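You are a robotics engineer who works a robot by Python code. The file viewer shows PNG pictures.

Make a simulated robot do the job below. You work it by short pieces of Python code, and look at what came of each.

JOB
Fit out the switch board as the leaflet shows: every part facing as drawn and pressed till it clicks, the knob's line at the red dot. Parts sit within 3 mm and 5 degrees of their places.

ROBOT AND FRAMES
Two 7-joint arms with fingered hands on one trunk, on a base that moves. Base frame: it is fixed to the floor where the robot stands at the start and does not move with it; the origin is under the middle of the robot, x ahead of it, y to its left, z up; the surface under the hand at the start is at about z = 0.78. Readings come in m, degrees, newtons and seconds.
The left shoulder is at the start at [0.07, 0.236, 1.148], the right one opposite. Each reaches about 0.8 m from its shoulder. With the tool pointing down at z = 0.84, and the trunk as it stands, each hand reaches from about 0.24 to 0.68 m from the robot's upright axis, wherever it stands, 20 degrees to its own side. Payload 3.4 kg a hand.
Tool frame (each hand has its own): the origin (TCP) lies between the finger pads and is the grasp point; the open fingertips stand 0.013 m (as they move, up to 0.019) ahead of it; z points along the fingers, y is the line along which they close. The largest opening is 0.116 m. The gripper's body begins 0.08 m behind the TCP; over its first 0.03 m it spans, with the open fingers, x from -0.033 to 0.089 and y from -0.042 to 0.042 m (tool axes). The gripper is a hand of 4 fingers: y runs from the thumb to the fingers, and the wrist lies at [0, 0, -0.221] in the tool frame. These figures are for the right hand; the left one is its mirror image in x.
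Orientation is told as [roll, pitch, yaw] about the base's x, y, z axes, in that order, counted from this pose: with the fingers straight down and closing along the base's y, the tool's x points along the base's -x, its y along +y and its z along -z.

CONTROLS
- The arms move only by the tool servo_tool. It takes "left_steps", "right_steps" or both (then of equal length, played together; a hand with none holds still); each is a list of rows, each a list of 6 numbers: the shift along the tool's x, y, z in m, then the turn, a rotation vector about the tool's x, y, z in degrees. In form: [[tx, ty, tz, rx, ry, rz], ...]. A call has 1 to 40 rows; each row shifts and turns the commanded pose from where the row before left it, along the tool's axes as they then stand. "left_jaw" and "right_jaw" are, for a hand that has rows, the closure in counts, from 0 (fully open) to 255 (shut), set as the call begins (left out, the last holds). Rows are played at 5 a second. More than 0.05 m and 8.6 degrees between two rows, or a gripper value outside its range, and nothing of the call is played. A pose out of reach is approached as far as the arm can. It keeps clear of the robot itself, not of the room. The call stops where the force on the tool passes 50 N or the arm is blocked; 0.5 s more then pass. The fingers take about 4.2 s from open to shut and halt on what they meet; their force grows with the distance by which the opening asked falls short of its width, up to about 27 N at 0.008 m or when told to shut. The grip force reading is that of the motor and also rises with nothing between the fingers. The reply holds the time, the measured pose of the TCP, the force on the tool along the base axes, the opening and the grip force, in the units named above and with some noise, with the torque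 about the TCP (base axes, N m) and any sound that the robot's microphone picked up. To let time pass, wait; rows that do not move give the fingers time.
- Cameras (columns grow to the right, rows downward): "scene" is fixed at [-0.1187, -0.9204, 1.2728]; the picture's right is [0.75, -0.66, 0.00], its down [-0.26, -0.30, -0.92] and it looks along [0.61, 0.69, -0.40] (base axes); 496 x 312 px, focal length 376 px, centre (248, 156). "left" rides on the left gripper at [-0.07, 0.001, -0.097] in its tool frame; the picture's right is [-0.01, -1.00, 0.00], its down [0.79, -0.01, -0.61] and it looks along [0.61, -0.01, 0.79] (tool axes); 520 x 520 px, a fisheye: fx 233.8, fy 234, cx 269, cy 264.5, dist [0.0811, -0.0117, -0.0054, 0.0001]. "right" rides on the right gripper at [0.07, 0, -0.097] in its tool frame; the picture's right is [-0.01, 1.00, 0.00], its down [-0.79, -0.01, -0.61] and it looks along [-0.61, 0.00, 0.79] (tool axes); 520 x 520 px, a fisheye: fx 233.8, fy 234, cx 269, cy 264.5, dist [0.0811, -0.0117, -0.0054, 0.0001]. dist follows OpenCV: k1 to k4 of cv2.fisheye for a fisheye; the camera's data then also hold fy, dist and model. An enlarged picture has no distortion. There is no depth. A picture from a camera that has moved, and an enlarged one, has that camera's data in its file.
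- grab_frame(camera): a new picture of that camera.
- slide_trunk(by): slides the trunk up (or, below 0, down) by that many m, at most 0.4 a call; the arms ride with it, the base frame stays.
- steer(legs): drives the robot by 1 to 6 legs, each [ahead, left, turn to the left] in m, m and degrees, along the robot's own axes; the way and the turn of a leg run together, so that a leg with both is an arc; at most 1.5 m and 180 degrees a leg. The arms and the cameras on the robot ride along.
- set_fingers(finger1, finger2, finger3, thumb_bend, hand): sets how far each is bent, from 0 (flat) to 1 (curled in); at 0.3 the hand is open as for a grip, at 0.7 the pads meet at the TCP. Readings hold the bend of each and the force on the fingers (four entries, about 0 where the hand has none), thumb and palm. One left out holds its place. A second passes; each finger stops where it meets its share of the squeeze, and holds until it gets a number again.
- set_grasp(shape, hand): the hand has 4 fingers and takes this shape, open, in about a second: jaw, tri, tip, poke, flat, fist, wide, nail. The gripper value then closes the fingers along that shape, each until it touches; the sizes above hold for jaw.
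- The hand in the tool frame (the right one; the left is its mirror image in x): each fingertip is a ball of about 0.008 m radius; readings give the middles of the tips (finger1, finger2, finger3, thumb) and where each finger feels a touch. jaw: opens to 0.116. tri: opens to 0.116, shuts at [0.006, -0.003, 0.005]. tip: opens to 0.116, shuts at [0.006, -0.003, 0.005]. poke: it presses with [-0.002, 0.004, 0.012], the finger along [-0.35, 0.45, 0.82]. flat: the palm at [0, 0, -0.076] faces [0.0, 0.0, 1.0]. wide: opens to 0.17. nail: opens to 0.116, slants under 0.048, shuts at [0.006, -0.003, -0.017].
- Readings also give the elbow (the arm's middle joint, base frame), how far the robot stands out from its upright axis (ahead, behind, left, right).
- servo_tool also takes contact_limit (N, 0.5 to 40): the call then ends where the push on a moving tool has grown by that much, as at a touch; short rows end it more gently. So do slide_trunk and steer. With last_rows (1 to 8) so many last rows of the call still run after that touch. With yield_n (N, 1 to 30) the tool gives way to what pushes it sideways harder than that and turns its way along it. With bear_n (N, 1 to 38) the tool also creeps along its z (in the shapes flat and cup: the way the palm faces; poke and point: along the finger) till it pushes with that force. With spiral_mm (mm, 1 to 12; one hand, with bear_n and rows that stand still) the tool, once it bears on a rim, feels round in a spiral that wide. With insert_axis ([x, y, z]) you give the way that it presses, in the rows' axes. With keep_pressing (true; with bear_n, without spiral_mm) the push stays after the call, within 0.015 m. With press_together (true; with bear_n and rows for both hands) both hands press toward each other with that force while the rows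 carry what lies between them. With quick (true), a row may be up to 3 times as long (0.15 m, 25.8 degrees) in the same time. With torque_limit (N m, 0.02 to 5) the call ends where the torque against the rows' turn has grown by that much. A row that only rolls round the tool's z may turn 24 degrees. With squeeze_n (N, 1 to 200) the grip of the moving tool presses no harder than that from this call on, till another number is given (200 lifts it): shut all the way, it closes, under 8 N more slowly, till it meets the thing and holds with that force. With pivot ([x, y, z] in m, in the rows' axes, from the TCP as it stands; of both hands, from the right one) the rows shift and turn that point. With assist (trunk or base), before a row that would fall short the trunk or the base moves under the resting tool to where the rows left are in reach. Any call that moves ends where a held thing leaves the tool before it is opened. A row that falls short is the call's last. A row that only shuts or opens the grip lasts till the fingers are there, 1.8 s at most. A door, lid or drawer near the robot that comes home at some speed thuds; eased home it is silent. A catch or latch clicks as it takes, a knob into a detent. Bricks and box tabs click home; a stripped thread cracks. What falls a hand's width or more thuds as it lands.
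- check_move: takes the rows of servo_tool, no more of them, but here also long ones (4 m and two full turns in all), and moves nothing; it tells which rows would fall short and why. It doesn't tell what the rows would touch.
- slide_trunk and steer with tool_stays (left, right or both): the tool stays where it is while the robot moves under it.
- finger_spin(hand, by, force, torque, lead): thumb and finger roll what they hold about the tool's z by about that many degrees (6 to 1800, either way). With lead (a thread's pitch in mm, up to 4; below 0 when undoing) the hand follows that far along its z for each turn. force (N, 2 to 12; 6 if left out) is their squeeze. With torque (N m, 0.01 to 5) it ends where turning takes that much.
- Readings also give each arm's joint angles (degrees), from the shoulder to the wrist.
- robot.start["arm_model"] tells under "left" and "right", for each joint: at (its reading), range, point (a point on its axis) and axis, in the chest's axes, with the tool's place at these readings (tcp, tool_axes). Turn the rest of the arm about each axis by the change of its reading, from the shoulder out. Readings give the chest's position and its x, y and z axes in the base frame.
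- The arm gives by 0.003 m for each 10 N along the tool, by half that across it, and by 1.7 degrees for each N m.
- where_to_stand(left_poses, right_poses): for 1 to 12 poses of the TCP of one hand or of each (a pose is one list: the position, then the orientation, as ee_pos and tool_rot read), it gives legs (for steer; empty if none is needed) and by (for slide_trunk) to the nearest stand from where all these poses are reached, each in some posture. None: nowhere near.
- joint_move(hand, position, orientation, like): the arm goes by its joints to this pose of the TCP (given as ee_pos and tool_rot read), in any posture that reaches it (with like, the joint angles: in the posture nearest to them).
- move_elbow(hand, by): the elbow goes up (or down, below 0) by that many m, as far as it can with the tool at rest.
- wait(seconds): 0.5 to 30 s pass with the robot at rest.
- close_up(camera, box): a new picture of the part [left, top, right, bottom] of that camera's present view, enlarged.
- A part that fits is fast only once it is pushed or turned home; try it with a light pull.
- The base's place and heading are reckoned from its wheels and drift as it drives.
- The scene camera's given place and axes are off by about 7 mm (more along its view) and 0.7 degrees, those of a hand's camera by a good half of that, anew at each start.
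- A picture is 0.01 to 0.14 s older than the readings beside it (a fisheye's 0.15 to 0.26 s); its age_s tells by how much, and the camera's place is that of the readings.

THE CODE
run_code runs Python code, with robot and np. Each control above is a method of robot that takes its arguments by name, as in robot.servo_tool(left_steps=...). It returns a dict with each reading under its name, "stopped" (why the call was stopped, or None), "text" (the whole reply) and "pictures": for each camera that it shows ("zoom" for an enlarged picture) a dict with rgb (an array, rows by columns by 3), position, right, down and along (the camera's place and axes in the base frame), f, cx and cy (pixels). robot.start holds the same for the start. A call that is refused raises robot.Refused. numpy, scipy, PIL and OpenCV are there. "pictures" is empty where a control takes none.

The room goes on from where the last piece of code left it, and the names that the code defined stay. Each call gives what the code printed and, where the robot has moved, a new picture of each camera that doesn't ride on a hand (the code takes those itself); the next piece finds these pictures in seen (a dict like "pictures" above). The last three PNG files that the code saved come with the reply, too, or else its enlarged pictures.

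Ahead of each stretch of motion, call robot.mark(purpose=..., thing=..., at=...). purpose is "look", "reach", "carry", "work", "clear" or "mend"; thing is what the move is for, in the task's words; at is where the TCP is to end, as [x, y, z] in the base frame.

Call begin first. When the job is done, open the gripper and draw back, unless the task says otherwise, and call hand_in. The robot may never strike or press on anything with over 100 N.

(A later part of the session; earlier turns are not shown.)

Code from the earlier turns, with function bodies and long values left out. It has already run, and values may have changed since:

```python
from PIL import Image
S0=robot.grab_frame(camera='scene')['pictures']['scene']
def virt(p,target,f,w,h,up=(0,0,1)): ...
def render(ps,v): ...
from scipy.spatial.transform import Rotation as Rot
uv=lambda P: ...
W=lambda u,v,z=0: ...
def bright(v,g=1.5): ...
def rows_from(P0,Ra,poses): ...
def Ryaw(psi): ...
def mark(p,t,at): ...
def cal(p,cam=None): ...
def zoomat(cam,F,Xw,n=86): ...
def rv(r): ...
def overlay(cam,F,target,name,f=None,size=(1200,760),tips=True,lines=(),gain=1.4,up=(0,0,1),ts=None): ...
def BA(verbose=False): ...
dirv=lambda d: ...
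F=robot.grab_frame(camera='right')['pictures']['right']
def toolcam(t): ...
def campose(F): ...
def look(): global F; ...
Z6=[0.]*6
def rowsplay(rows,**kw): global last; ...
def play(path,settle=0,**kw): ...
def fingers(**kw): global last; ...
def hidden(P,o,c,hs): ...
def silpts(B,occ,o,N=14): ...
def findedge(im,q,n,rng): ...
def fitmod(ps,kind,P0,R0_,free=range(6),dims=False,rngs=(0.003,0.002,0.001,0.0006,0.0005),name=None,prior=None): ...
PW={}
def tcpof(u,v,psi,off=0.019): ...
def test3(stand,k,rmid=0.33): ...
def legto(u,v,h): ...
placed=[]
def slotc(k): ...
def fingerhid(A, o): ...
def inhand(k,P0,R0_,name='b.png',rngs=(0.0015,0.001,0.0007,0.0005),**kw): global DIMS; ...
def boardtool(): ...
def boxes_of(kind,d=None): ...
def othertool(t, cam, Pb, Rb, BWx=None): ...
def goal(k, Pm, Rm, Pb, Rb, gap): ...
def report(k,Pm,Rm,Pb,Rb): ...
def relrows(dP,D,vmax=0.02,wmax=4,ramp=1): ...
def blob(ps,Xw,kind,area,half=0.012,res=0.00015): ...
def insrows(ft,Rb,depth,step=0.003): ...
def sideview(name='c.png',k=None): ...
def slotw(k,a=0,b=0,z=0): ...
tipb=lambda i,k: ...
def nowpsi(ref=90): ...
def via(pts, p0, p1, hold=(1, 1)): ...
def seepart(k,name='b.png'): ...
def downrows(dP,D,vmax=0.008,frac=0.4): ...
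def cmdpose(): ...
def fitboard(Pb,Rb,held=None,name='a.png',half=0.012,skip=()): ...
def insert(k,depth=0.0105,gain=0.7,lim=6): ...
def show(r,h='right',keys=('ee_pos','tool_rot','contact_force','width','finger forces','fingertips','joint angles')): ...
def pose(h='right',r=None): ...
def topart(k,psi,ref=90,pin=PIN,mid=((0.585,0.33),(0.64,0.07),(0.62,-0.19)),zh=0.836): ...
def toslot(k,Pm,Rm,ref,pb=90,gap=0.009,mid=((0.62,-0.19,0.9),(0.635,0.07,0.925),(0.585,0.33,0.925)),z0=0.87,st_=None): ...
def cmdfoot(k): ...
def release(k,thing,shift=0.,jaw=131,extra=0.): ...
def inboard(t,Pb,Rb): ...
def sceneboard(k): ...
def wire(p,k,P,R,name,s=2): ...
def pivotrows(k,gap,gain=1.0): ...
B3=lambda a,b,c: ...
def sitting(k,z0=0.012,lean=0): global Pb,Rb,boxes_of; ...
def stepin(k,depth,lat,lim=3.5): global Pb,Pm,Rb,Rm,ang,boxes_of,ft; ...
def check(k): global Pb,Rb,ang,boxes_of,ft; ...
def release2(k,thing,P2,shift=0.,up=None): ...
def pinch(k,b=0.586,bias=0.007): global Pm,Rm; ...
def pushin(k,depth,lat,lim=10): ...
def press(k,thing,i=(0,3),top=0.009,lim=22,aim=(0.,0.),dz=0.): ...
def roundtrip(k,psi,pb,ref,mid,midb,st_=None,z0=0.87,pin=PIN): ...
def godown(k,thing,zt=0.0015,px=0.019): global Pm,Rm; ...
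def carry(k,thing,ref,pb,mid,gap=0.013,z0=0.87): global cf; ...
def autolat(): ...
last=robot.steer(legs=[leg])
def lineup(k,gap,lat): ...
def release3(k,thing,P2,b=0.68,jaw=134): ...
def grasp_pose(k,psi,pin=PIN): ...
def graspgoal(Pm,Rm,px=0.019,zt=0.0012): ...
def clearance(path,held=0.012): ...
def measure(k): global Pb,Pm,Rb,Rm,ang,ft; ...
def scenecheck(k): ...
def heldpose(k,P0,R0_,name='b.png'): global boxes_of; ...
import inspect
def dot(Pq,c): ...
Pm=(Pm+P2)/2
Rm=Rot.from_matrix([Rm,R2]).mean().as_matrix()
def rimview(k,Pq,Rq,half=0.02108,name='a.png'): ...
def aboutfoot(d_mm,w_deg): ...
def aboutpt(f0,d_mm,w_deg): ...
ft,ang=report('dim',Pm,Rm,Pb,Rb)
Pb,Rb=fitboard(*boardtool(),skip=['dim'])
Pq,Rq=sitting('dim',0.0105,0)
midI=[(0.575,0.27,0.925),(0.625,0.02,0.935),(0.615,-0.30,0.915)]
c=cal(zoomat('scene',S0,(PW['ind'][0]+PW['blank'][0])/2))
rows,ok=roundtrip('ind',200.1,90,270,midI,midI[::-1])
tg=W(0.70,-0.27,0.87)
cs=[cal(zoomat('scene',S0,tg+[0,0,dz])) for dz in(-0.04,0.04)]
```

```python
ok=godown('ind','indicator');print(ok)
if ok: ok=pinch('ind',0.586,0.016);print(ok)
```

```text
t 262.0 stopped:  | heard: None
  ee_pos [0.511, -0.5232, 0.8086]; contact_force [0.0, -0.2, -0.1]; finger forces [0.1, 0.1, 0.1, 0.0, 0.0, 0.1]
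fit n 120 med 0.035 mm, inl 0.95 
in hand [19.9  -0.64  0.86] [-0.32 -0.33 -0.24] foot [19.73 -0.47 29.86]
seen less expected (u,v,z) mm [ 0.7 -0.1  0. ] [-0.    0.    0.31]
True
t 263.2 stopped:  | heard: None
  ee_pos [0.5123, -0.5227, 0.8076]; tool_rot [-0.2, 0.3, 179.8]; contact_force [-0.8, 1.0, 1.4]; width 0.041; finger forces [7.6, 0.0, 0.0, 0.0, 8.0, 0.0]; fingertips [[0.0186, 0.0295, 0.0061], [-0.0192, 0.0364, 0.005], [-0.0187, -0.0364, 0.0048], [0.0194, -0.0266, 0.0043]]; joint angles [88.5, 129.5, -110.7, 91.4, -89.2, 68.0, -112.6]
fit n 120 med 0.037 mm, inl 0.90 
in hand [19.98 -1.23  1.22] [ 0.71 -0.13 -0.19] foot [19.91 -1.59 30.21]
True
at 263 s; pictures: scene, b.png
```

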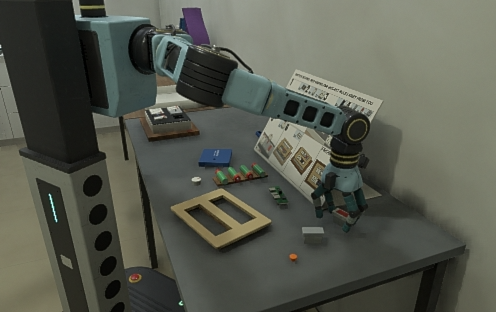

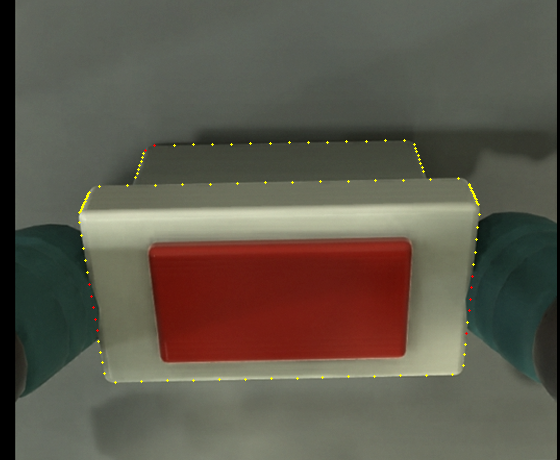

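```python
carry('ind','indicator',200,90,midI[::-1],gap=0.014,z0=0.875)
```

```text
24 (0.023, 0.116) every row is in reach
t 269.4 stopped:  | heard: None
  ee_pos [0.6085, 0.31, 0.8824]; tool_rot [0.6, 0.2, 70.1]; contact_force [0.0, -0.3, -0.9]; width 0.041; finger forces [7.6, 0.0, 0.1, 0.0, 7.7, 0.0]; fingertips [[0.0187, 0.0294, 0.007], [-0.0192, 0.0364, 0.005], [-0.0187, -0.0364, 0.0048], [0.0195, -0.0258, 0.0036]]; joint angles [80.5, -7.0, -87.0, 68.5, -99.7, 90.2, 110.8]
fit n 119 med 0.030 mm, inl 0.94 
in hand [20.39  2.38  1.24] [3.42 0.77 1.05] foot [20.79  0.66 30.19]
board screws [('s1', 0.02), ('s2', 0.03), ('s4', 0.02)] edges 197 / 255 shift [ 1.97 -0.84 -0.09] [-0.   -0.06  0.1 ]
foot from slot (u,v,z) mm [-2.6   0.94 14.57] lean/turn [-1.14 -2.89 -1.11]
commanded foot [-2.12 -1.46 13.65]
at 269 s; pictures: scene, b.png, a.png, c.png
```

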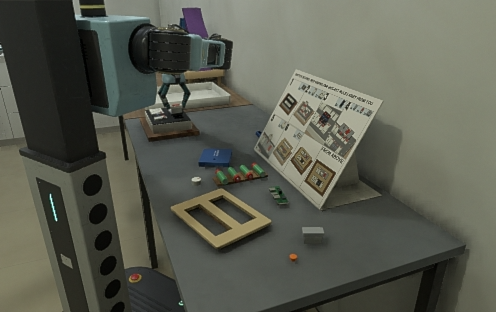

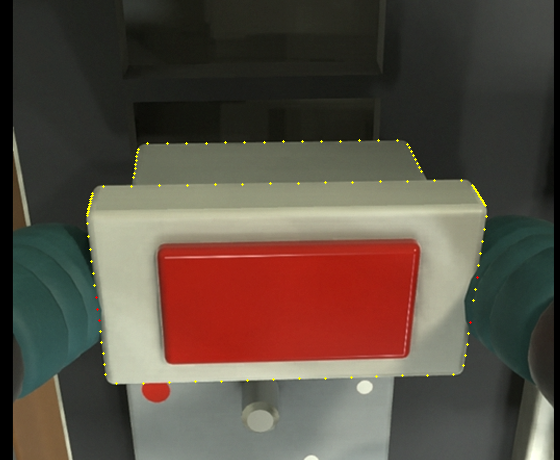

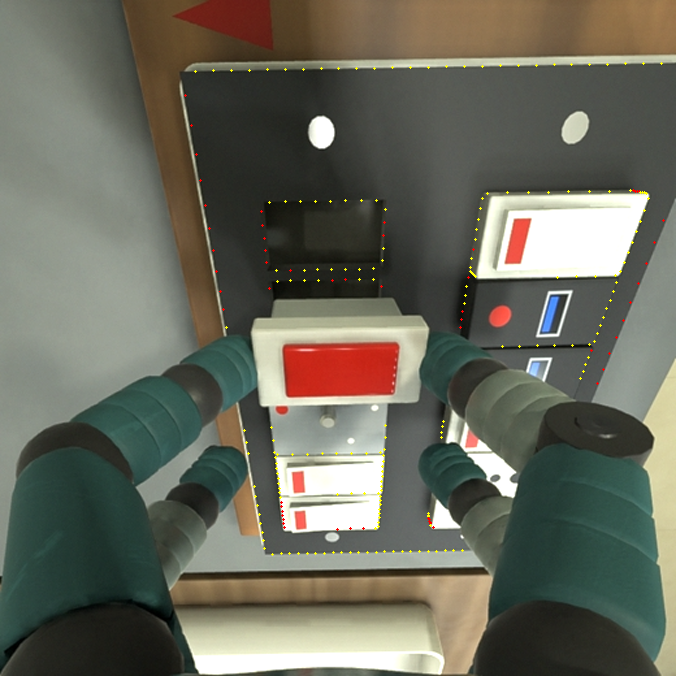

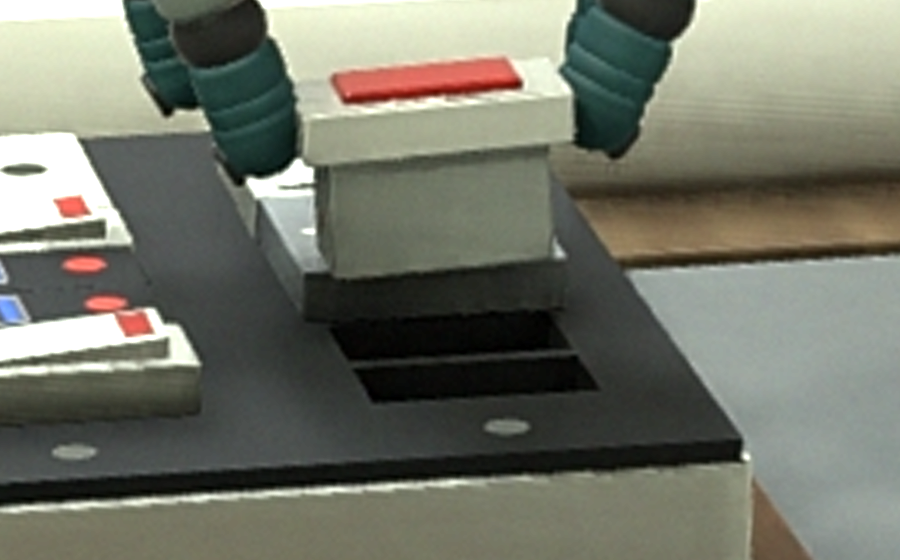

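```python
def lag():
    P,R=pose();Pc,Rc_=cmdpose();f0=Pm-Rm[:,2]*0.029;d=uv(Pc+Rc_@f0-P-R@f0)*1e3;print('cmd-meas foot',np.round(d,2));return d
d=lag();lat=-ft[:2]*1e3-0.5*d[:2]
cf=lineup('ind',0.003,lat);d=lag();P2,R2=heldpose('ind',Pm,Rm);rimview('ind',Pm,Rm,-0.0097);print([tipb(i,'ind') for i in range(4)])
```

```text
cmd-meas foot [-0.3  -0.36 -0.98]
t 270.8 None [0.01, -0.05, -0.13]
board screws [('s1', 0.01), ('s2', 0.02), ('s4', 0.02)] edges 190 / 241 shift [ 0.71 -0.38  0.28] [-0.01 -0.05  0.06]
as gripped: foot from slot (u,v,z) mm [-0.02 -0.76  3.75] lean/turn [-0.05  0.17 -0.25]
fit n 89 med 0.026 mm, inl 0.92 
in hand [20.44  2.37  1.38] [ 3.47 -0.14  1.12] foot [20.39  0.61 30.32]
by flange: foot from slot (u,v,z) mm [ 0.01 -0.35  3.62] lean/turn [ 0.86  0.13 -0.35]
commanded foot [ 0.25 -2.06  2.65]
cmd-meas foot [-0.07 -0.56 -0.75]
fit n 158 med 0.053 mm, inl 0.75 
top [ 0.03 -0.73 32.83] foot from slot (u,v,z) mm [-0.1  -0.81  3.83] lean/turn [-0.16  0.26 -0.34]
[array([-27.3,   0.6,  28.7]), array([-34.6,  38.4,  31.7]), array([38. , 38.9, 27.3]), array([28. ,  0.6, 28.6])]
at 271 s; pictures: scene, c.png, b.png, a.png
```

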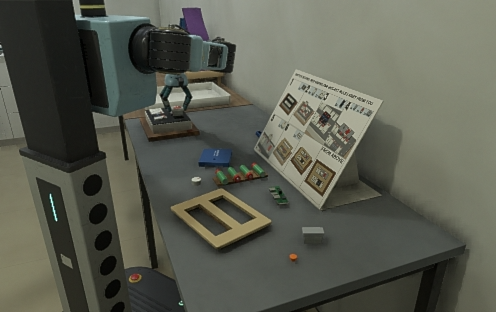

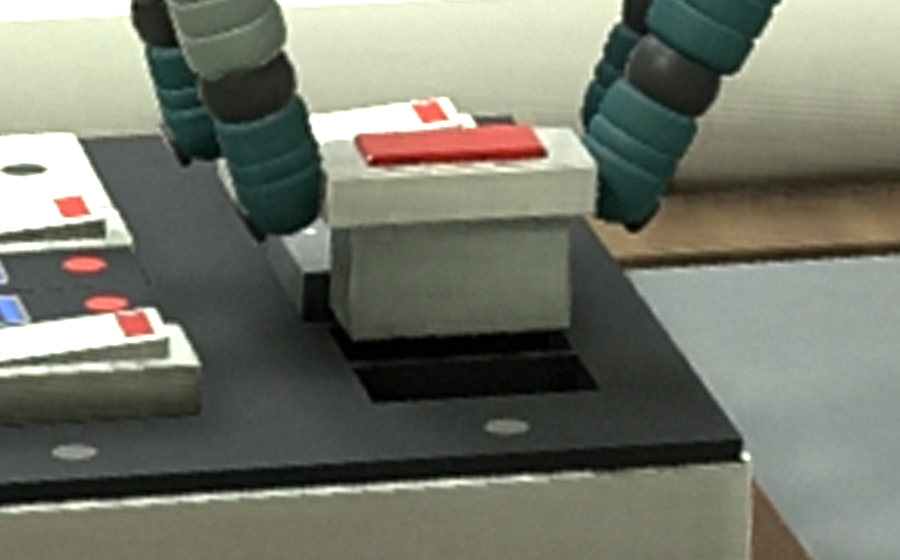

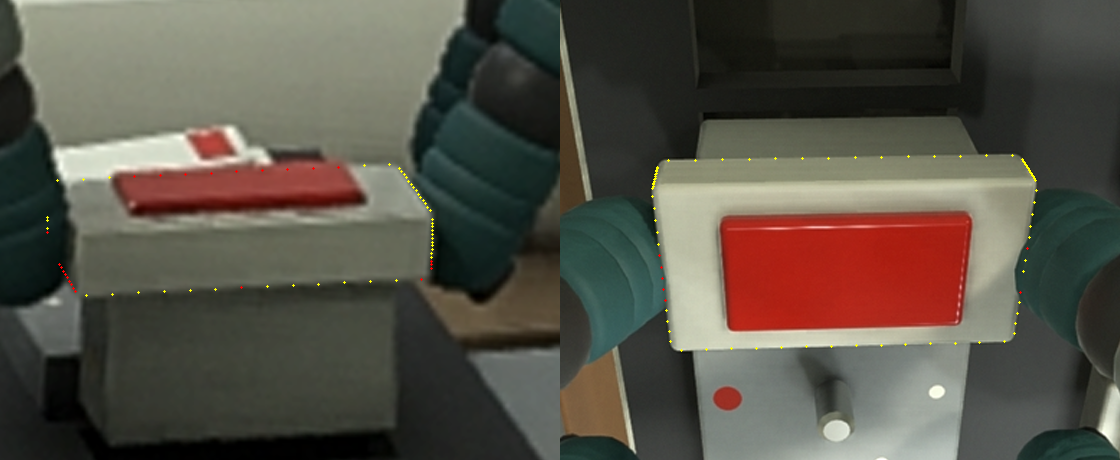

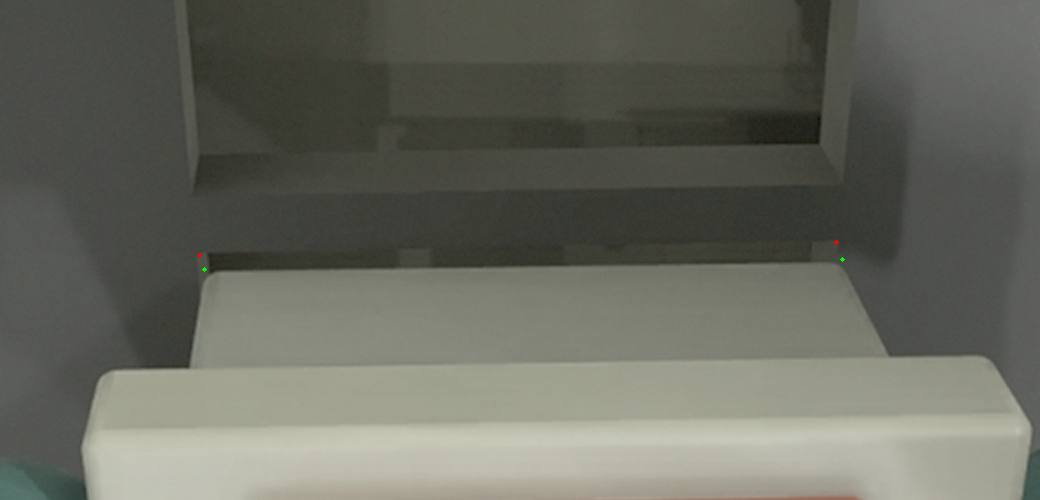

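```python
mark('carry','indicator',pose()[0]-[0,0,0.016])
P2,f2=pushin('ind',12.5,(0.0,0.8),lim=8);print([tipb(i,'ind') for i in range(4)])
```

```text
t 273.2 stopped:  | heard: None
  ee_pos [0.6095, 0.3075, 0.8561]; finger forces [7.4, 0.0, 0.0, 0.1, 9.7, 0.1]; fingertips [[0.0187, 0.0294, 0.007], [-0.0192, 0.0364, 0.005], [-0.0187, -0.0364, 0.0048], [0.0195, -0.0258, 0.0036]]
force uvz [1.9157 0.5833 4.7   ]
board screws [('s1', 0.02), ('s2', 0.02)] edges 174 / 210 shift [ 1.68 -0.34  0.18] [ 0.07 -0.2   0.06]
as gripped: foot from slot (u,v,z) mm [ -0.44  -0.93 -11.89] lean/turn [-0.34  0.12 -0.13]
fit n 89 med 0.025 mm, inl 0.92 
in hand [20.57  2.5   0.55] [ 3.81 -1.93  1.01] foot [19.62  0.56 29.47]
by flange: foot from slot (u,v,z) mm [ -0.32   0.25 -11.17] lean/turn [ 2.37 -0.25 -0.18]
[array([-27.7,   0.5,  13. ]), array([-35.2,  38.3,  15.8]), array([37.5, 39. , 11.5]), array([27.6,  0.6, 13. ])]
at 273 s; pictures: scene, a.png, b.png, c.png
```

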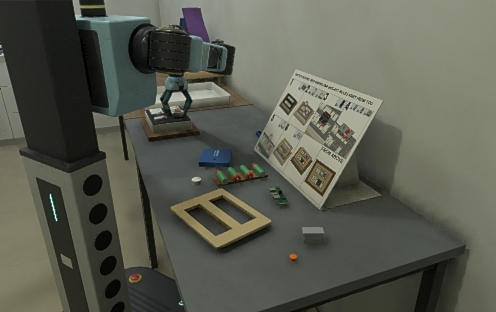

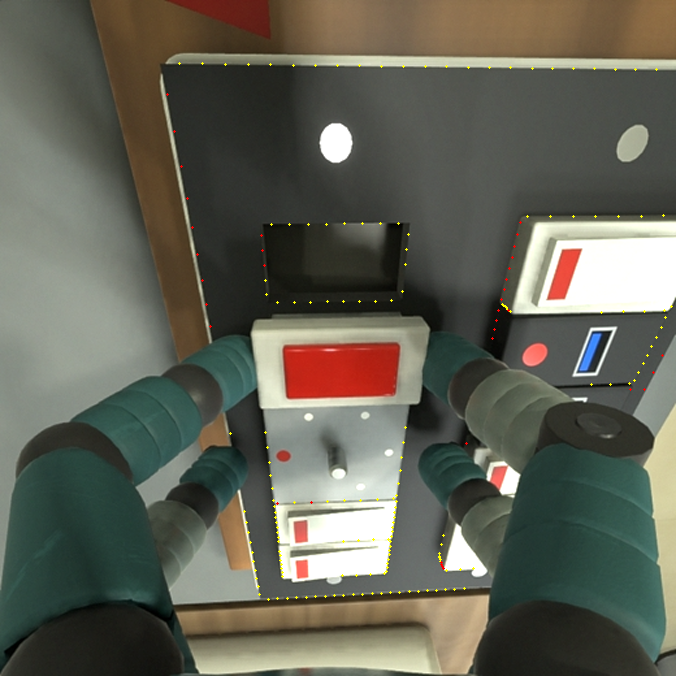

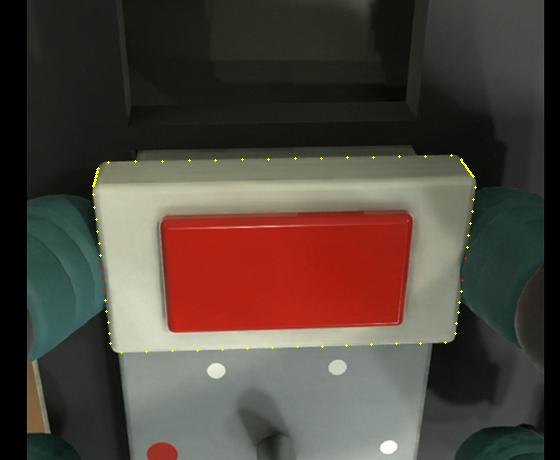

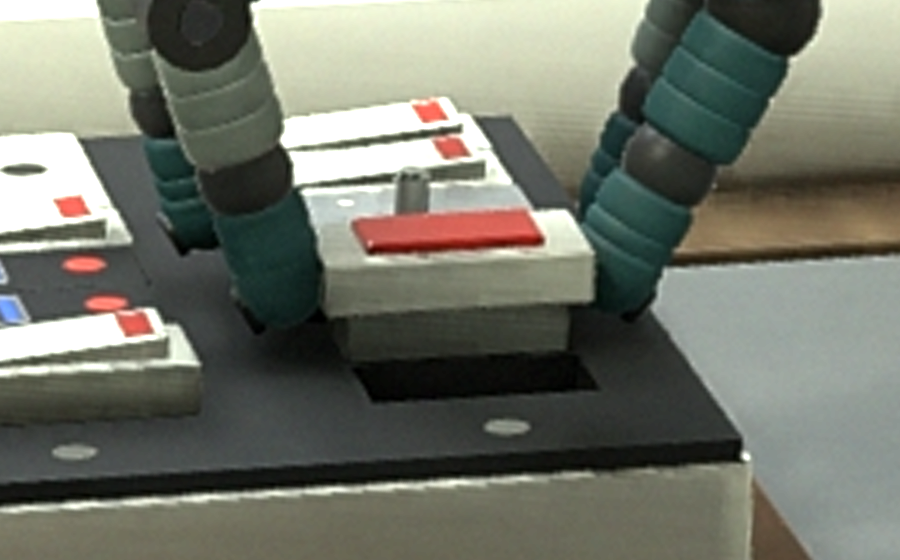

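```python
look();P2,R2=heldpose('ind',P2,Rm);f2,_=report('ind',P2,R2,Pb,Rb);lag();print(last.get('right_mean force'),last['right_ft_torque'])
```

```text
fit n 154 med 0.040 mm, inl 0.84 
top [-0.49 -0.99 18.08] foot from slot (u,v,z) mm [ -0.25  -0.02 -10.9 ] lean/turn [ 1.94 -0.44 -0.32]
foot from slot (u,v,z) mm [ -0.25  -0.02 -10.9 ] lean/turn [ 1.94 -0.44 -0.32]
cmd-meas foot [ 0.35  1.73 -1.59]
[2.31, -0.75, 4.58] [-0.1, 0.0, 0.04]
at 273 s; pictures: scene, b.png
```

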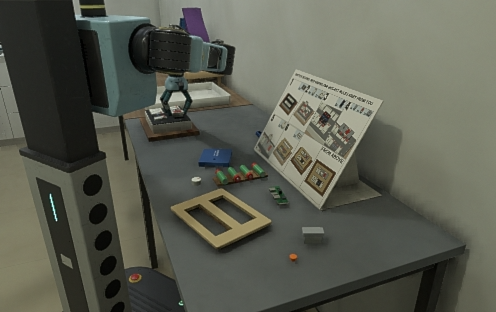

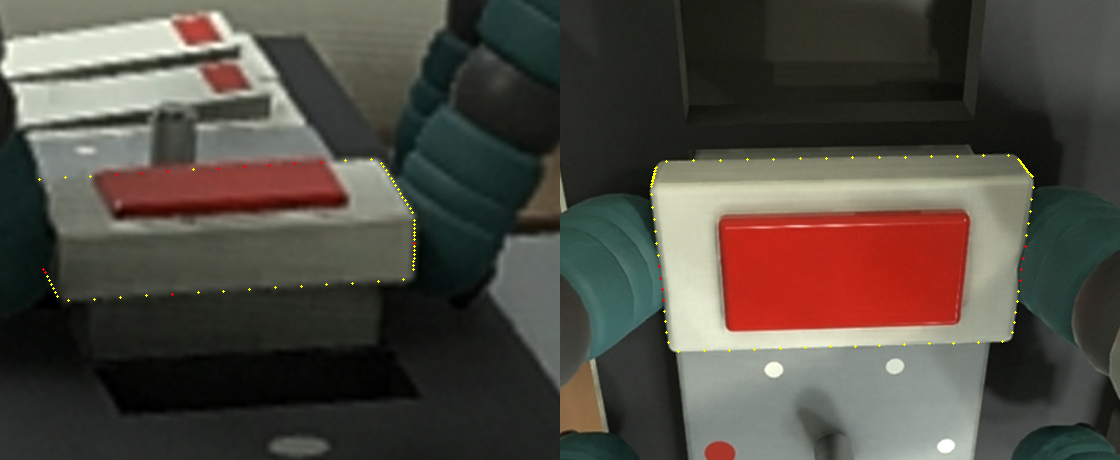

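```python
def sitbest(k,zs=(0.0107,0.016,0.019)):
    global Pb,Rb,boxes_of
    import io,contextlib,re
    best=None
    for z in zs:
        s=io.StringIO()
        with contextlib.redirect_stdout(s): Pq,Rq=sitting(k,z,0)
        m=re.search(r'fit n (\d+) med [\d.]+ mm, inl ([\d.]+)',s.getvalue());sc=int(m[1])*float(m[2])
        if best is None or sc>best[0]: best=(sc,Pq[2])
    return sitting(k,best[1],0)
def release4(k,thing,P2,b=0.68,jaw=134,extra=0.0):
    global Pq,Rq
    P,R=pose();mark('clear',thing,P+[0,0,0.0215-P2[2]])
    D=R.T@Ryaw(90*round(nowpsi(180)/90));dP=P2+Rb[:,2]*(0.0225+extra)-D@np.array([0.019,0,0]);w=Rot.from_matrix(D).as_rotvec();n=Rb[:,2];h=dP@n;lat=dP-h*n;I=np.eye(3)
    r=rowsplay(rows_from(np.zeros(3),I,[(n*0.0012,I),(n*0.002,I),(n*h*.35,I),(n*h*.75+lat*.3,rv(w/2)),(dP,D)]),right_jaw=jaw);show(r,keys=('ee_pos','contact_force'))
    Pq,Rq=sitbest(k);t=tipb(0,k);sideview(k=k)
    if t[2]-10.5<(Pq[2]+extra)*1e3+0.5: print('not clear',t);return False
    mark('work',thing,pose()[0]-[0,0,0.012]);r=fingers(finger1=b+0.005,thumb_bend=b-0.005);show(r)
    Pq,Rq=sitting(k,Pq[2],0);print(tipb(0,k),tipb(3,k));sideview(k=k);return max(r['right_finger forces'])<0.5
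ok=release4('ind','indicator',P2,b=0.68,extra=0.002);print(ok)
```

```text
t 274.7 stopped:  | heard: None
  ee_pos [0.6075, 0.3084, 0.878]; contact_force [0.1, -0.2, 0.0]
board screws [('s1', 0.02), ('s2', 0.01), ('s4', 0.02)] edges 183 / 246 shift [ 0.81 -0.17 -0.2 ] [ 0.08 -0.12  0.15]
fit n 174 med 0.039 mm, inl 0.80 
ind top less seat mm [-0.38 -0.95  9.15] lean [ 1.9  -0.33 -0.09]
t 275.7 stopped:  | heard: None
  ee_pos [0.6076, 0.3082, 0.8781]; tool_rot [0.3, -0.3, 70.4]; contact_force [0.2, -0.5, 0.7]; width 0.0099; finger forces [0.1, 0.0, 0.1, 0.0, 0.1, 0.1]; fingertips [[0.0192, 0.0122, 0.0052], [-0.0192, 0.0364, 0.005], [-0.0187, -0.0364, 0.0048], [0.0174, -0.013, 0.0056]]; joint angles [80.2, -5.9, -87.5, 70.3, -100.3, 89.4, 111.4]
board screws [('s1', 0.02), ('s2', 0.01), ('s4', 0.03)] edges 185 / 251 shift [ 0.27 -0.13  0.93] [-0.01 -0.04  0.05]
fit n 156 med 0.061 mm, inl 0.72 
ind top less seat mm [-0.38 -1.04  9.24] lean [ 2.59 -0.23  0.13]
[-12.9  -0.7  35.7] [12.3  1.1 35.1]
True
at 276 s; pictures: scene, a.png, b.png, c.png
```

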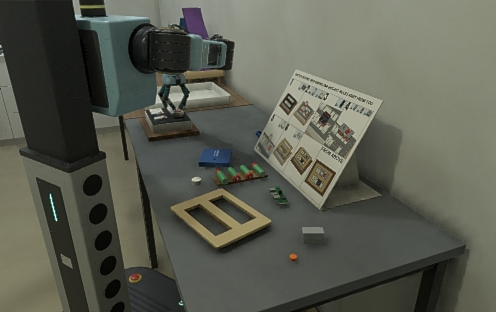

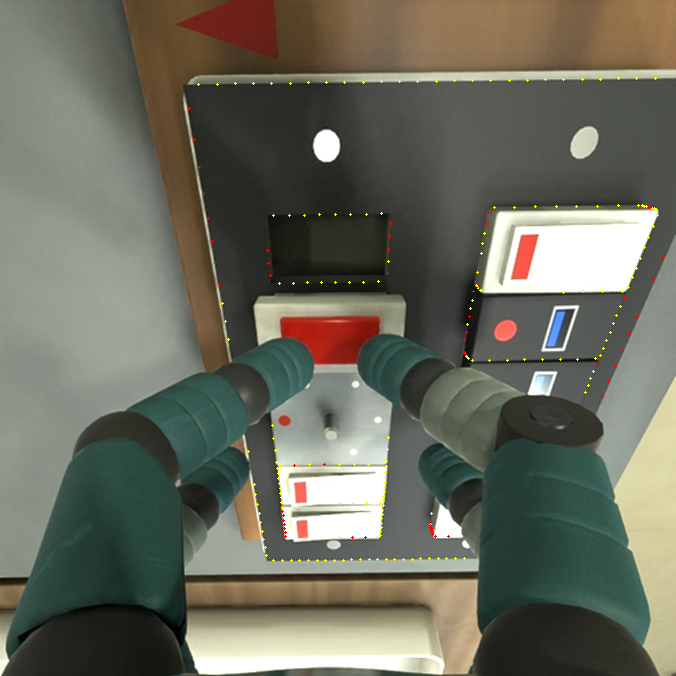

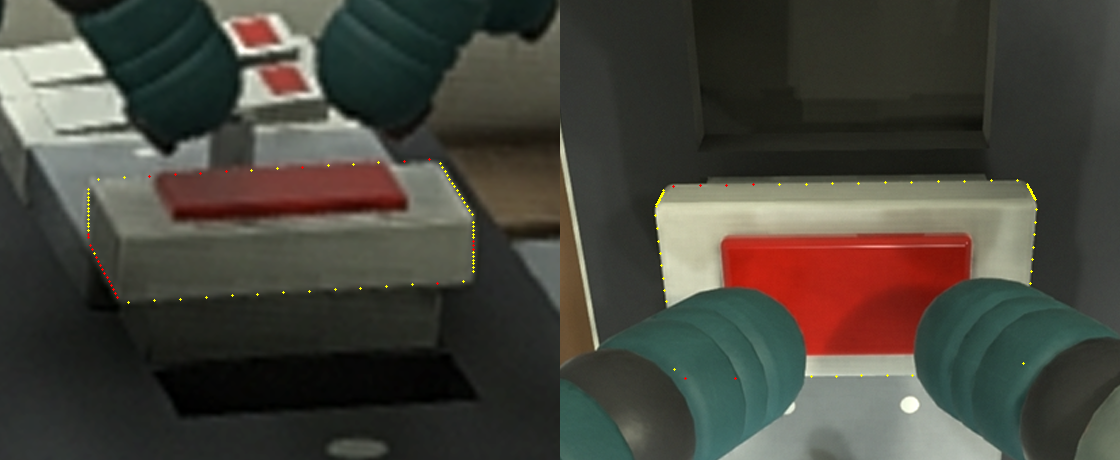

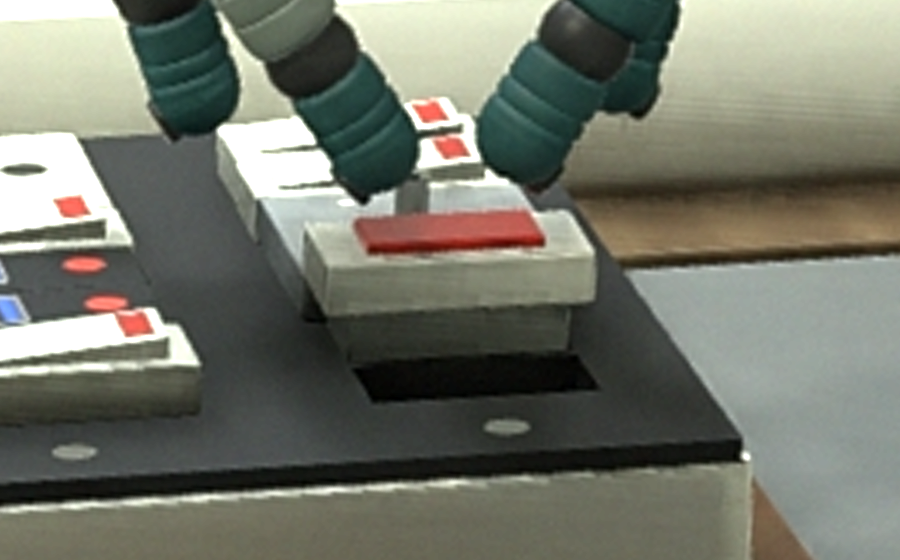

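```python
r=press('ind','indicator',top=0.012,lim=20,aim=(0,0),dz=0.002);print(r.get('heard'));Pq,Rq=sitbest('ind',(0.009,0.014,0.018));print([tipb(i,'ind') for i in range(4)]);sideview(k='ind')
```

```text
t 278.7 stopped: stopped in row 11 (right hand): the force on the tool changed by as much as | heard: snap
  ee_pos [0.6097, 0.3092, 0.8634]; contact_force [-0.2, -0.2, 0.9]; finger forces [0.1, 0.0, 0.0, 0.1, 0.2, 0.0]
snap
board screws [('s1', 2.27), ('s2', 0.55)] edges 94 / 178 shift [ 0.86 -0.55 -3.77] [ 0.01 -0.04 -0.36]
fit n 144 med 0.134 mm, inl 0.57 
ind top less seat mm [-0.21  0.34  0.19] lean [ 0.68 -0.94  0.22]
[array([-10.6,  -0.1,  17.7]), array([-36.2,  38.7,  17. ]), array([36.6, 37.9, 16.8]), array([13.2,  0.6, 17.7])]
at 279 s; pictures: scene, a.png, b.png, c.png
```

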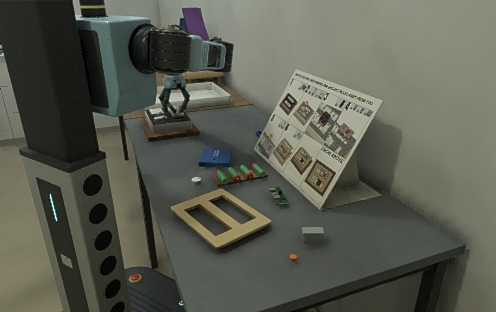

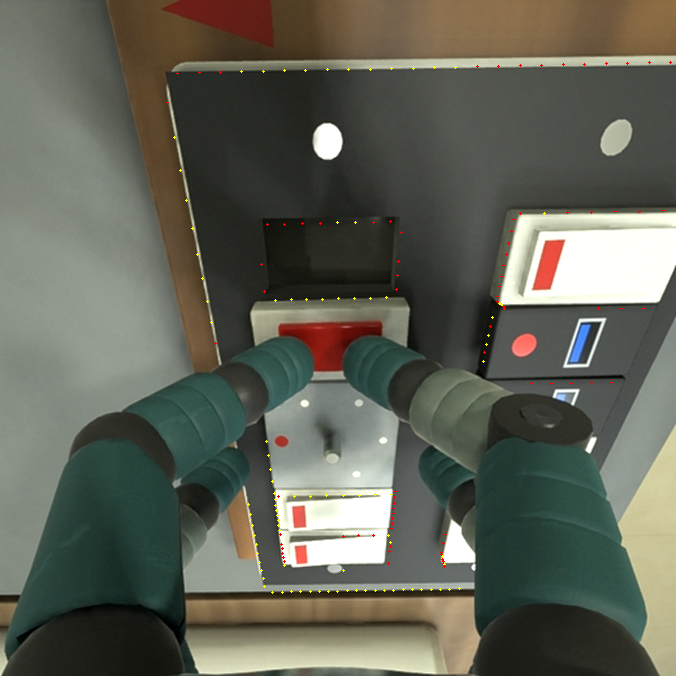

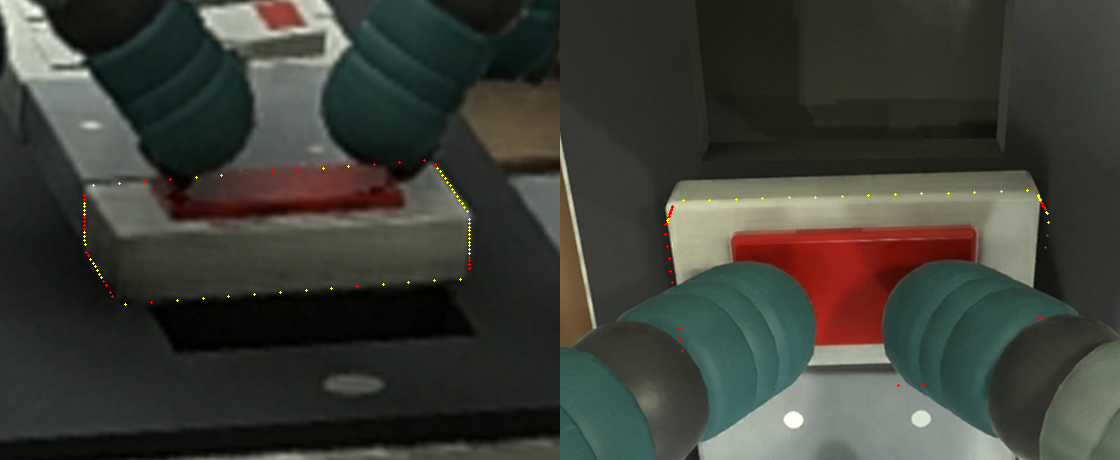

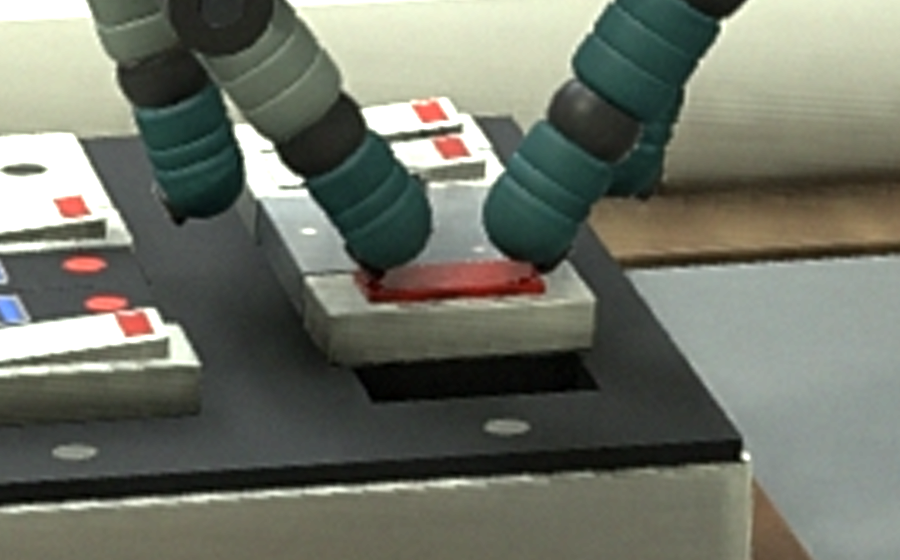

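```python
placed.append('ind')
midB=[(0.575,0.27,0.925),(0.63,0.02,0.93),(0.625,-0.26,0.90)]
rows,ok=roundtrip('blank',68.6,90,90,midB,midB[::-1],z0=0.865);print(len(rows),ok)
```

```text
blank 68.6 12 (0.04, 0.174) every row is in reach
23 True
at 279 s; pictures: scene
```

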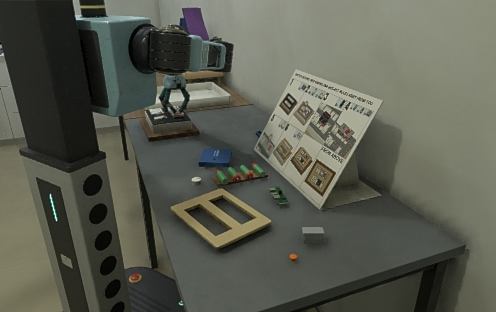

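```python
mark('reach','blank',grasp_pose('blank',68.6)[0]);r=rowsplay(rows+[Z6]*3,right_jaw=131);show(r)
Pm,Rm=seepart('blank');Image.fromarray(F['rgb']).save('a.png')
```

```text
t 285.0 stopped:  | heard: None
  ee_pos [0.4403, -0.5023, 0.8373]; tool_rot [0.1, -0.2, 48.7]; contact_force [0.6, 0.0, 0.1]; width 0.0566; finger forces [0.0, 0.0, 0.1, 0.1, 0.1, 0.0]; fingertips [[0.0188, 0.037, 0.0057], [-0.0192, 0.0364, 0.005], [-0.0187, -0.0364, 0.0048], [0.0186, -0.037, 0.0039]]; joint angles [79.6, 144.1, -106.3, 104.7, -86.9, 66.4, 15.8]
fit n 118 med 0.041 mm, inl 0.93 
in hand [18.94 -1.36 29.81] [0.14 0.15 1.25] foot [19.02 -1.43 58.8 ]
seen less expected (u,v,z) mm [-0.2 -0.4  0.3] [ 0.   -0.    1.36]
at 285 s; pictures: scene, b.png, a.png
```

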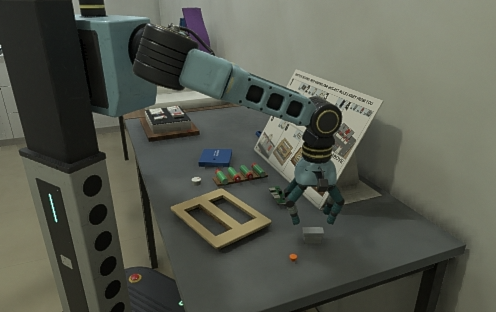

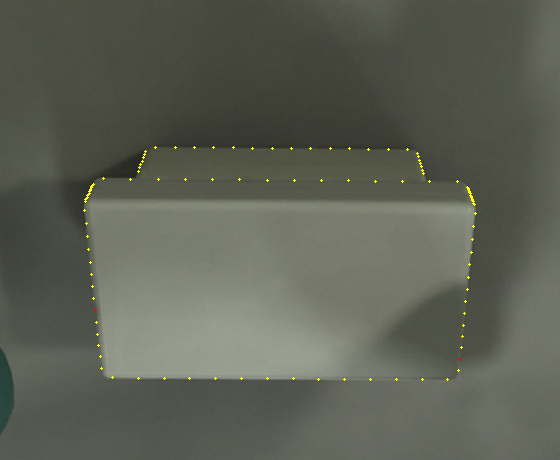

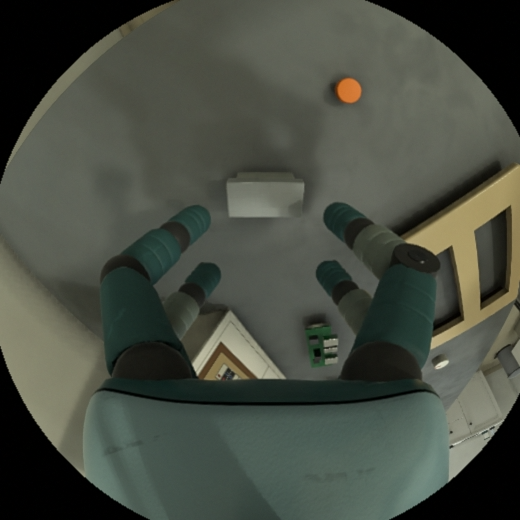

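```python
Fblank=dict(F);Pblank=pose()
ok=godown('blank','blank');print(ok)
if ok: ok=pinch('blank',0.586,0.016);print(ok)
if ok: rows,path,ok=toslot('blank',Pm,Rm,68,pb=90,gap=0.014,mid=midB[::-1],z0=0.865)
```

```text
t 286.5 stopped:  | heard: None
  ee_pos [0.4406, -0.5035, 0.8097]; contact_force [-1.2, 0.2, 0.4]; finger forces [0.1, 0.1, 0.0, 0.0, 0.0, 0.1]
fit n 118 med 0.032 mm, inl 0.87 
in hand [18.99 -0.82  2.4 ] [-0.22 -0.51  0.37] foot [18.73 -0.72 31.4 ]
seen less expected (u,v,z) mm [-0.1 -1.   0.6] [0.   0.   1.44]
True
t 287.7 stopped:  | heard: None
  ee_pos [0.4422, -0.5049, 0.8113]; tool_rot [-0.3, 0.5, 47.7]; contact_force [0.7, 0.3, 2.5]; width 0.0411; finger forces [7.9, 0.0, 0.1, 0.1, 8.6, 0.0]; fingertips [[0.0187, 0.0281, 0.0064], [-0.0192, 0.0364, 0.005], [-0.0187, -0.0364, 0.0048], [0.0189, -0.0278, 0.0049]]; joint angles [72.8, 139.6, -110.6, 103.2, -83.6, 56.3, 17.4]
fit n 119 med 0.034 mm, inl 0.92 
in hand [19.43 -1.5   3.37] [-0.23 -0.44  0.93] foot [19.21 -1.38 32.37]
True
24 (0.04, 0.174) every row is in reach
at 288 s; pictures: scene, b.png
```

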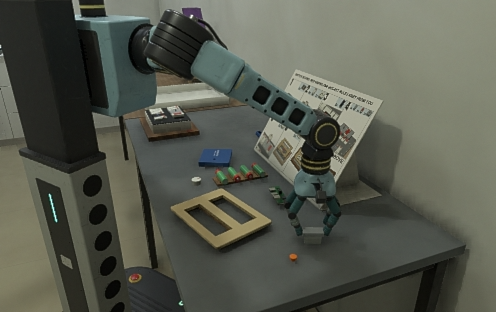

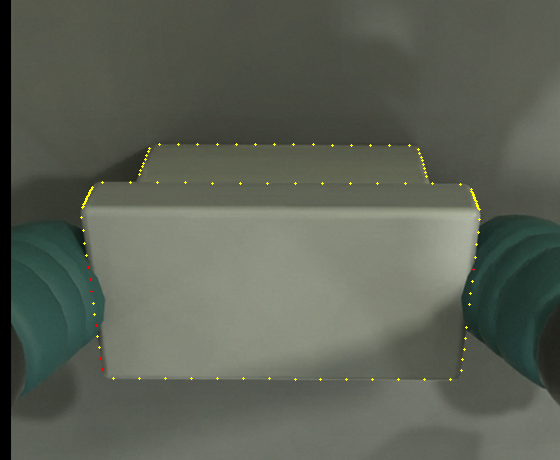

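```python
print(last['right_touch'])
carry('blank','blank',68,90,midB[::-1],gap=0.014,z0=0.865);d=lag()
```

```text
[[0.019, 0.023, 0.006], None, None, [0.0184, -0.0215, 0.0053]]
24 (0.04, 0.174) every row is in reach
t 294.1 stopped:  | heard: None
  ee_pos [0.5993, 0.2899, 0.8824]; tool_rot [0.0, 0.5, 71.3]; contact_force [-0.6, 0.9, 0.0]; width 0.0411; finger forces [8.0, 0.0, 0.0, 0.0, 8.1, 0.0]; fingertips [[0.0189, 0.0307, 0.0069], [-0.0192, 0.0364, 0.005], [-0.0187, -0.0364, 0.0048], [0.0192, -0.0246, 0.0036]]; joint angles [76.8, -2.7, -83.6, 77.0, -104.4, 94.1, 112.9]
fit n 114 med 0.027 mm, inl 0.90 
in hand [19.47  2.74  2.94] [3.99 0.21 1.17] foot [19.59  0.72 31.87]
board screws [('s1', 6.09), ('s2', 6.13), ('s4', 4.23)] edges 102 / 162 shift [-5.13 -0.01 -0.1 ] [ 0.04 -0.13  0.05]
foot from slot (u,v,z) mm [-2.34 -5.07 12.67] lean/turn [-0.93 -4.07 -0.1 ]
commanded foot [-2.09 -0.28 14.07]
cmd-meas foot [ 0.39 -0.29  1.46]
at 294 s; pictures: scene, b.png, a.png, c.png
```

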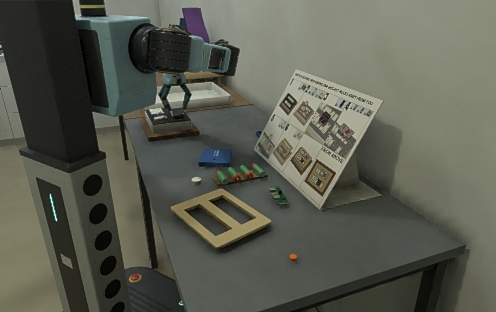

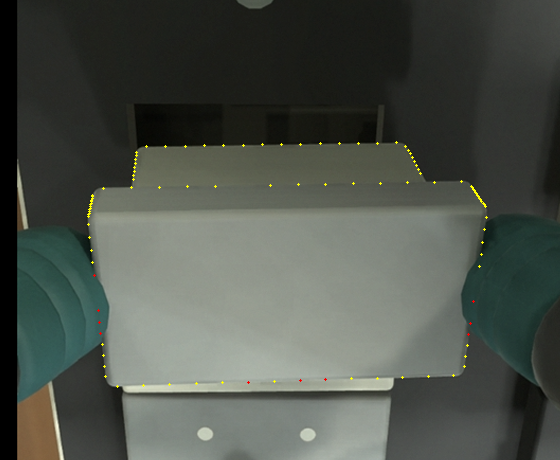

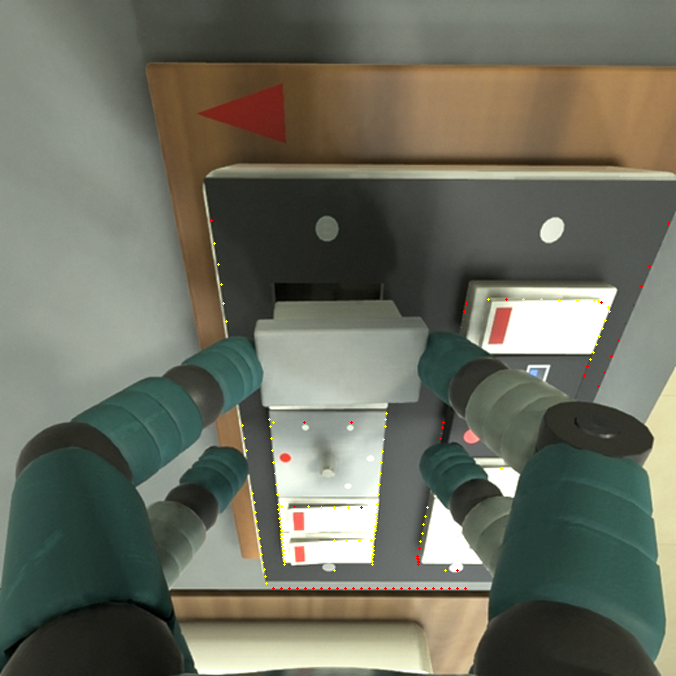

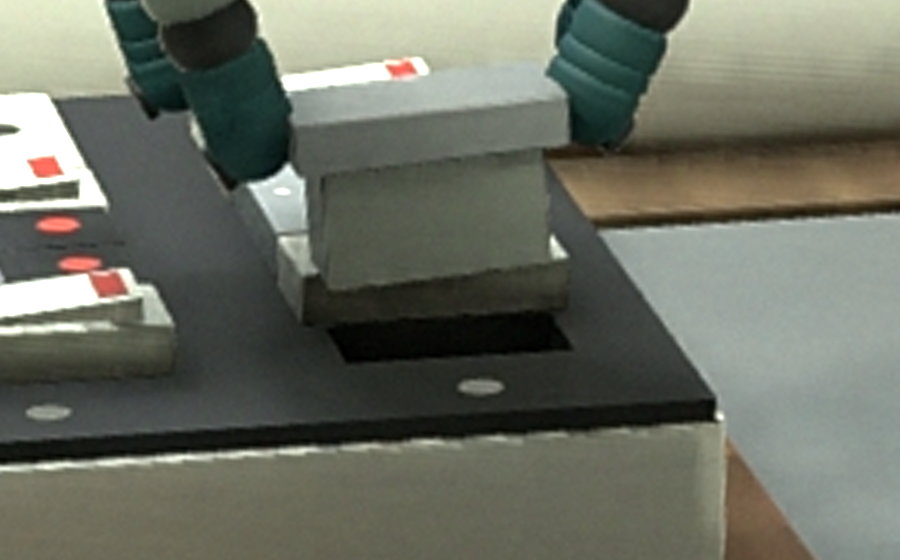

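```python
src=inspect.getsource(fitboard).replace("    x[:3]=gsp[scs.sum(1).argmax()]\n","    x[:3]=gsp[scs.sum(1).argmax()]\n    if len(sc)>=2: x[:3]=least_squares(lambda y:np.concatenate([np.cross(Pb+y+Rb@Ab-o,d)/0.0001 for k,Ab,d in sc]+[y/[.02,.02,.003]]),np.zeros(3),x_scale=.001).x\n")
exec(src)
look();Pb,Rb=fitboard(*boardtool(),held=('blank',Pm,Rm));ft,ang=report('blank',Pm,Rm,Pb,Rb);P2,R2=heldpose('blank',Pm,Rm);cf=cmdfoot('blank');d=lag()
```

```text
board screws [('s1', 0.03), ('s2', 0.02), ('s4', 0.03)] edges 145 / 189 shift [1.03 0.06 0.31] [-0.07 -0.01  0.03]
foot from slot (u,v,z) mm [-2.42  1.06 12.94] lean/turn [-0.8  -4.17 -0.12]
fit n 155 med 0.180 mm, inl 0.49 
top [-4.64  1.49 42.15] foot from slot (u,v,z) mm [-2.32  0.7  13.26] lean/turn [-1.54 -4.59 -0.6 ]
commanded foot [-2.09 -0.28 14.07]
cmd-meas foot [ 0.39 -0.29  1.46]
at 294 s; pictures: scene, a.png, b.png
```

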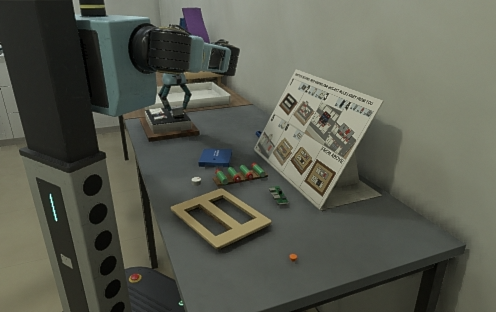

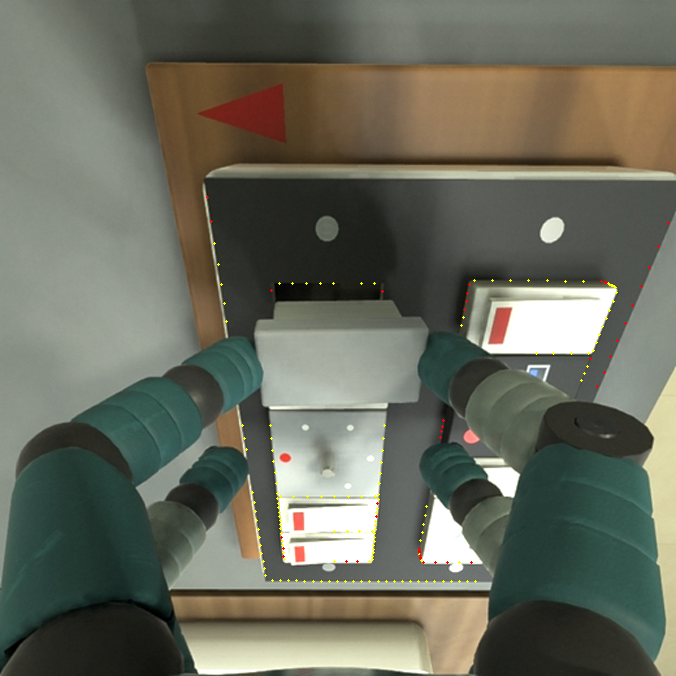

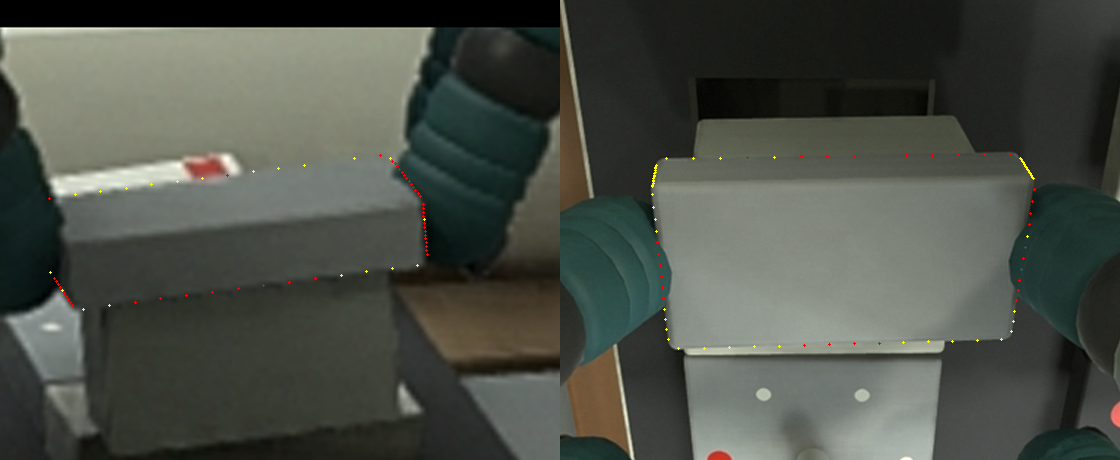

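```python
lat=-ft[:2]*1e3-0.5*d[:2]+[0,0.4]
cf=lineup('blank',0.0025,lat);d=lag();P2,R2=heldpose('blank',Pm,Rm);rimview('blank',Pm,Rm,-0.0097);print([tipb(i,'blank') for i in range(4)])
```

```text
t 295.6 None [-0.02, -0.05, -0.57]
board screws [('s1', 0.03), ('s2', 0.03)] edges 133 / 192 shift [ 1.32 -0.58  0.09] [ 0.04 -0.14  0.09]
as gripped: foot from slot (u,v,z) mm [0.07 0.39 3.94] lean/turn [ 0.11 -0.05 -0.05]
fit n 82 med 0.015 mm, inl 0.85 
in hand [19.48  2.76  2.83] [ 3.87 -0.22  1.09] foot [19.39  0.8  31.76]
by flange: foot from slot (u,v,z) mm [-0.01  0.6   4.05] lean/turn [0.55 0.07 0.02]
commanded foot [ 0.16 -0.73  2.83]
cmd-meas foot [-0.4   0.26 -0.86]
fit n 152 med 0.061 mm, inl 0.69 
top [ 0.01  0.42 33.06] foot from slot (u,v,z) mm [0.02 0.24 4.06] lean/turn [-0.36 -0.03  0.04]
[array([-28.1,   0.4,  30.9]), array([-34.4,  38.3,  33.4]), array([38.2, 39.3, 28.6]), array([27.3,  1.1, 30.4])]
at 296 s; pictures: scene, c.png, b.png, a.png
```

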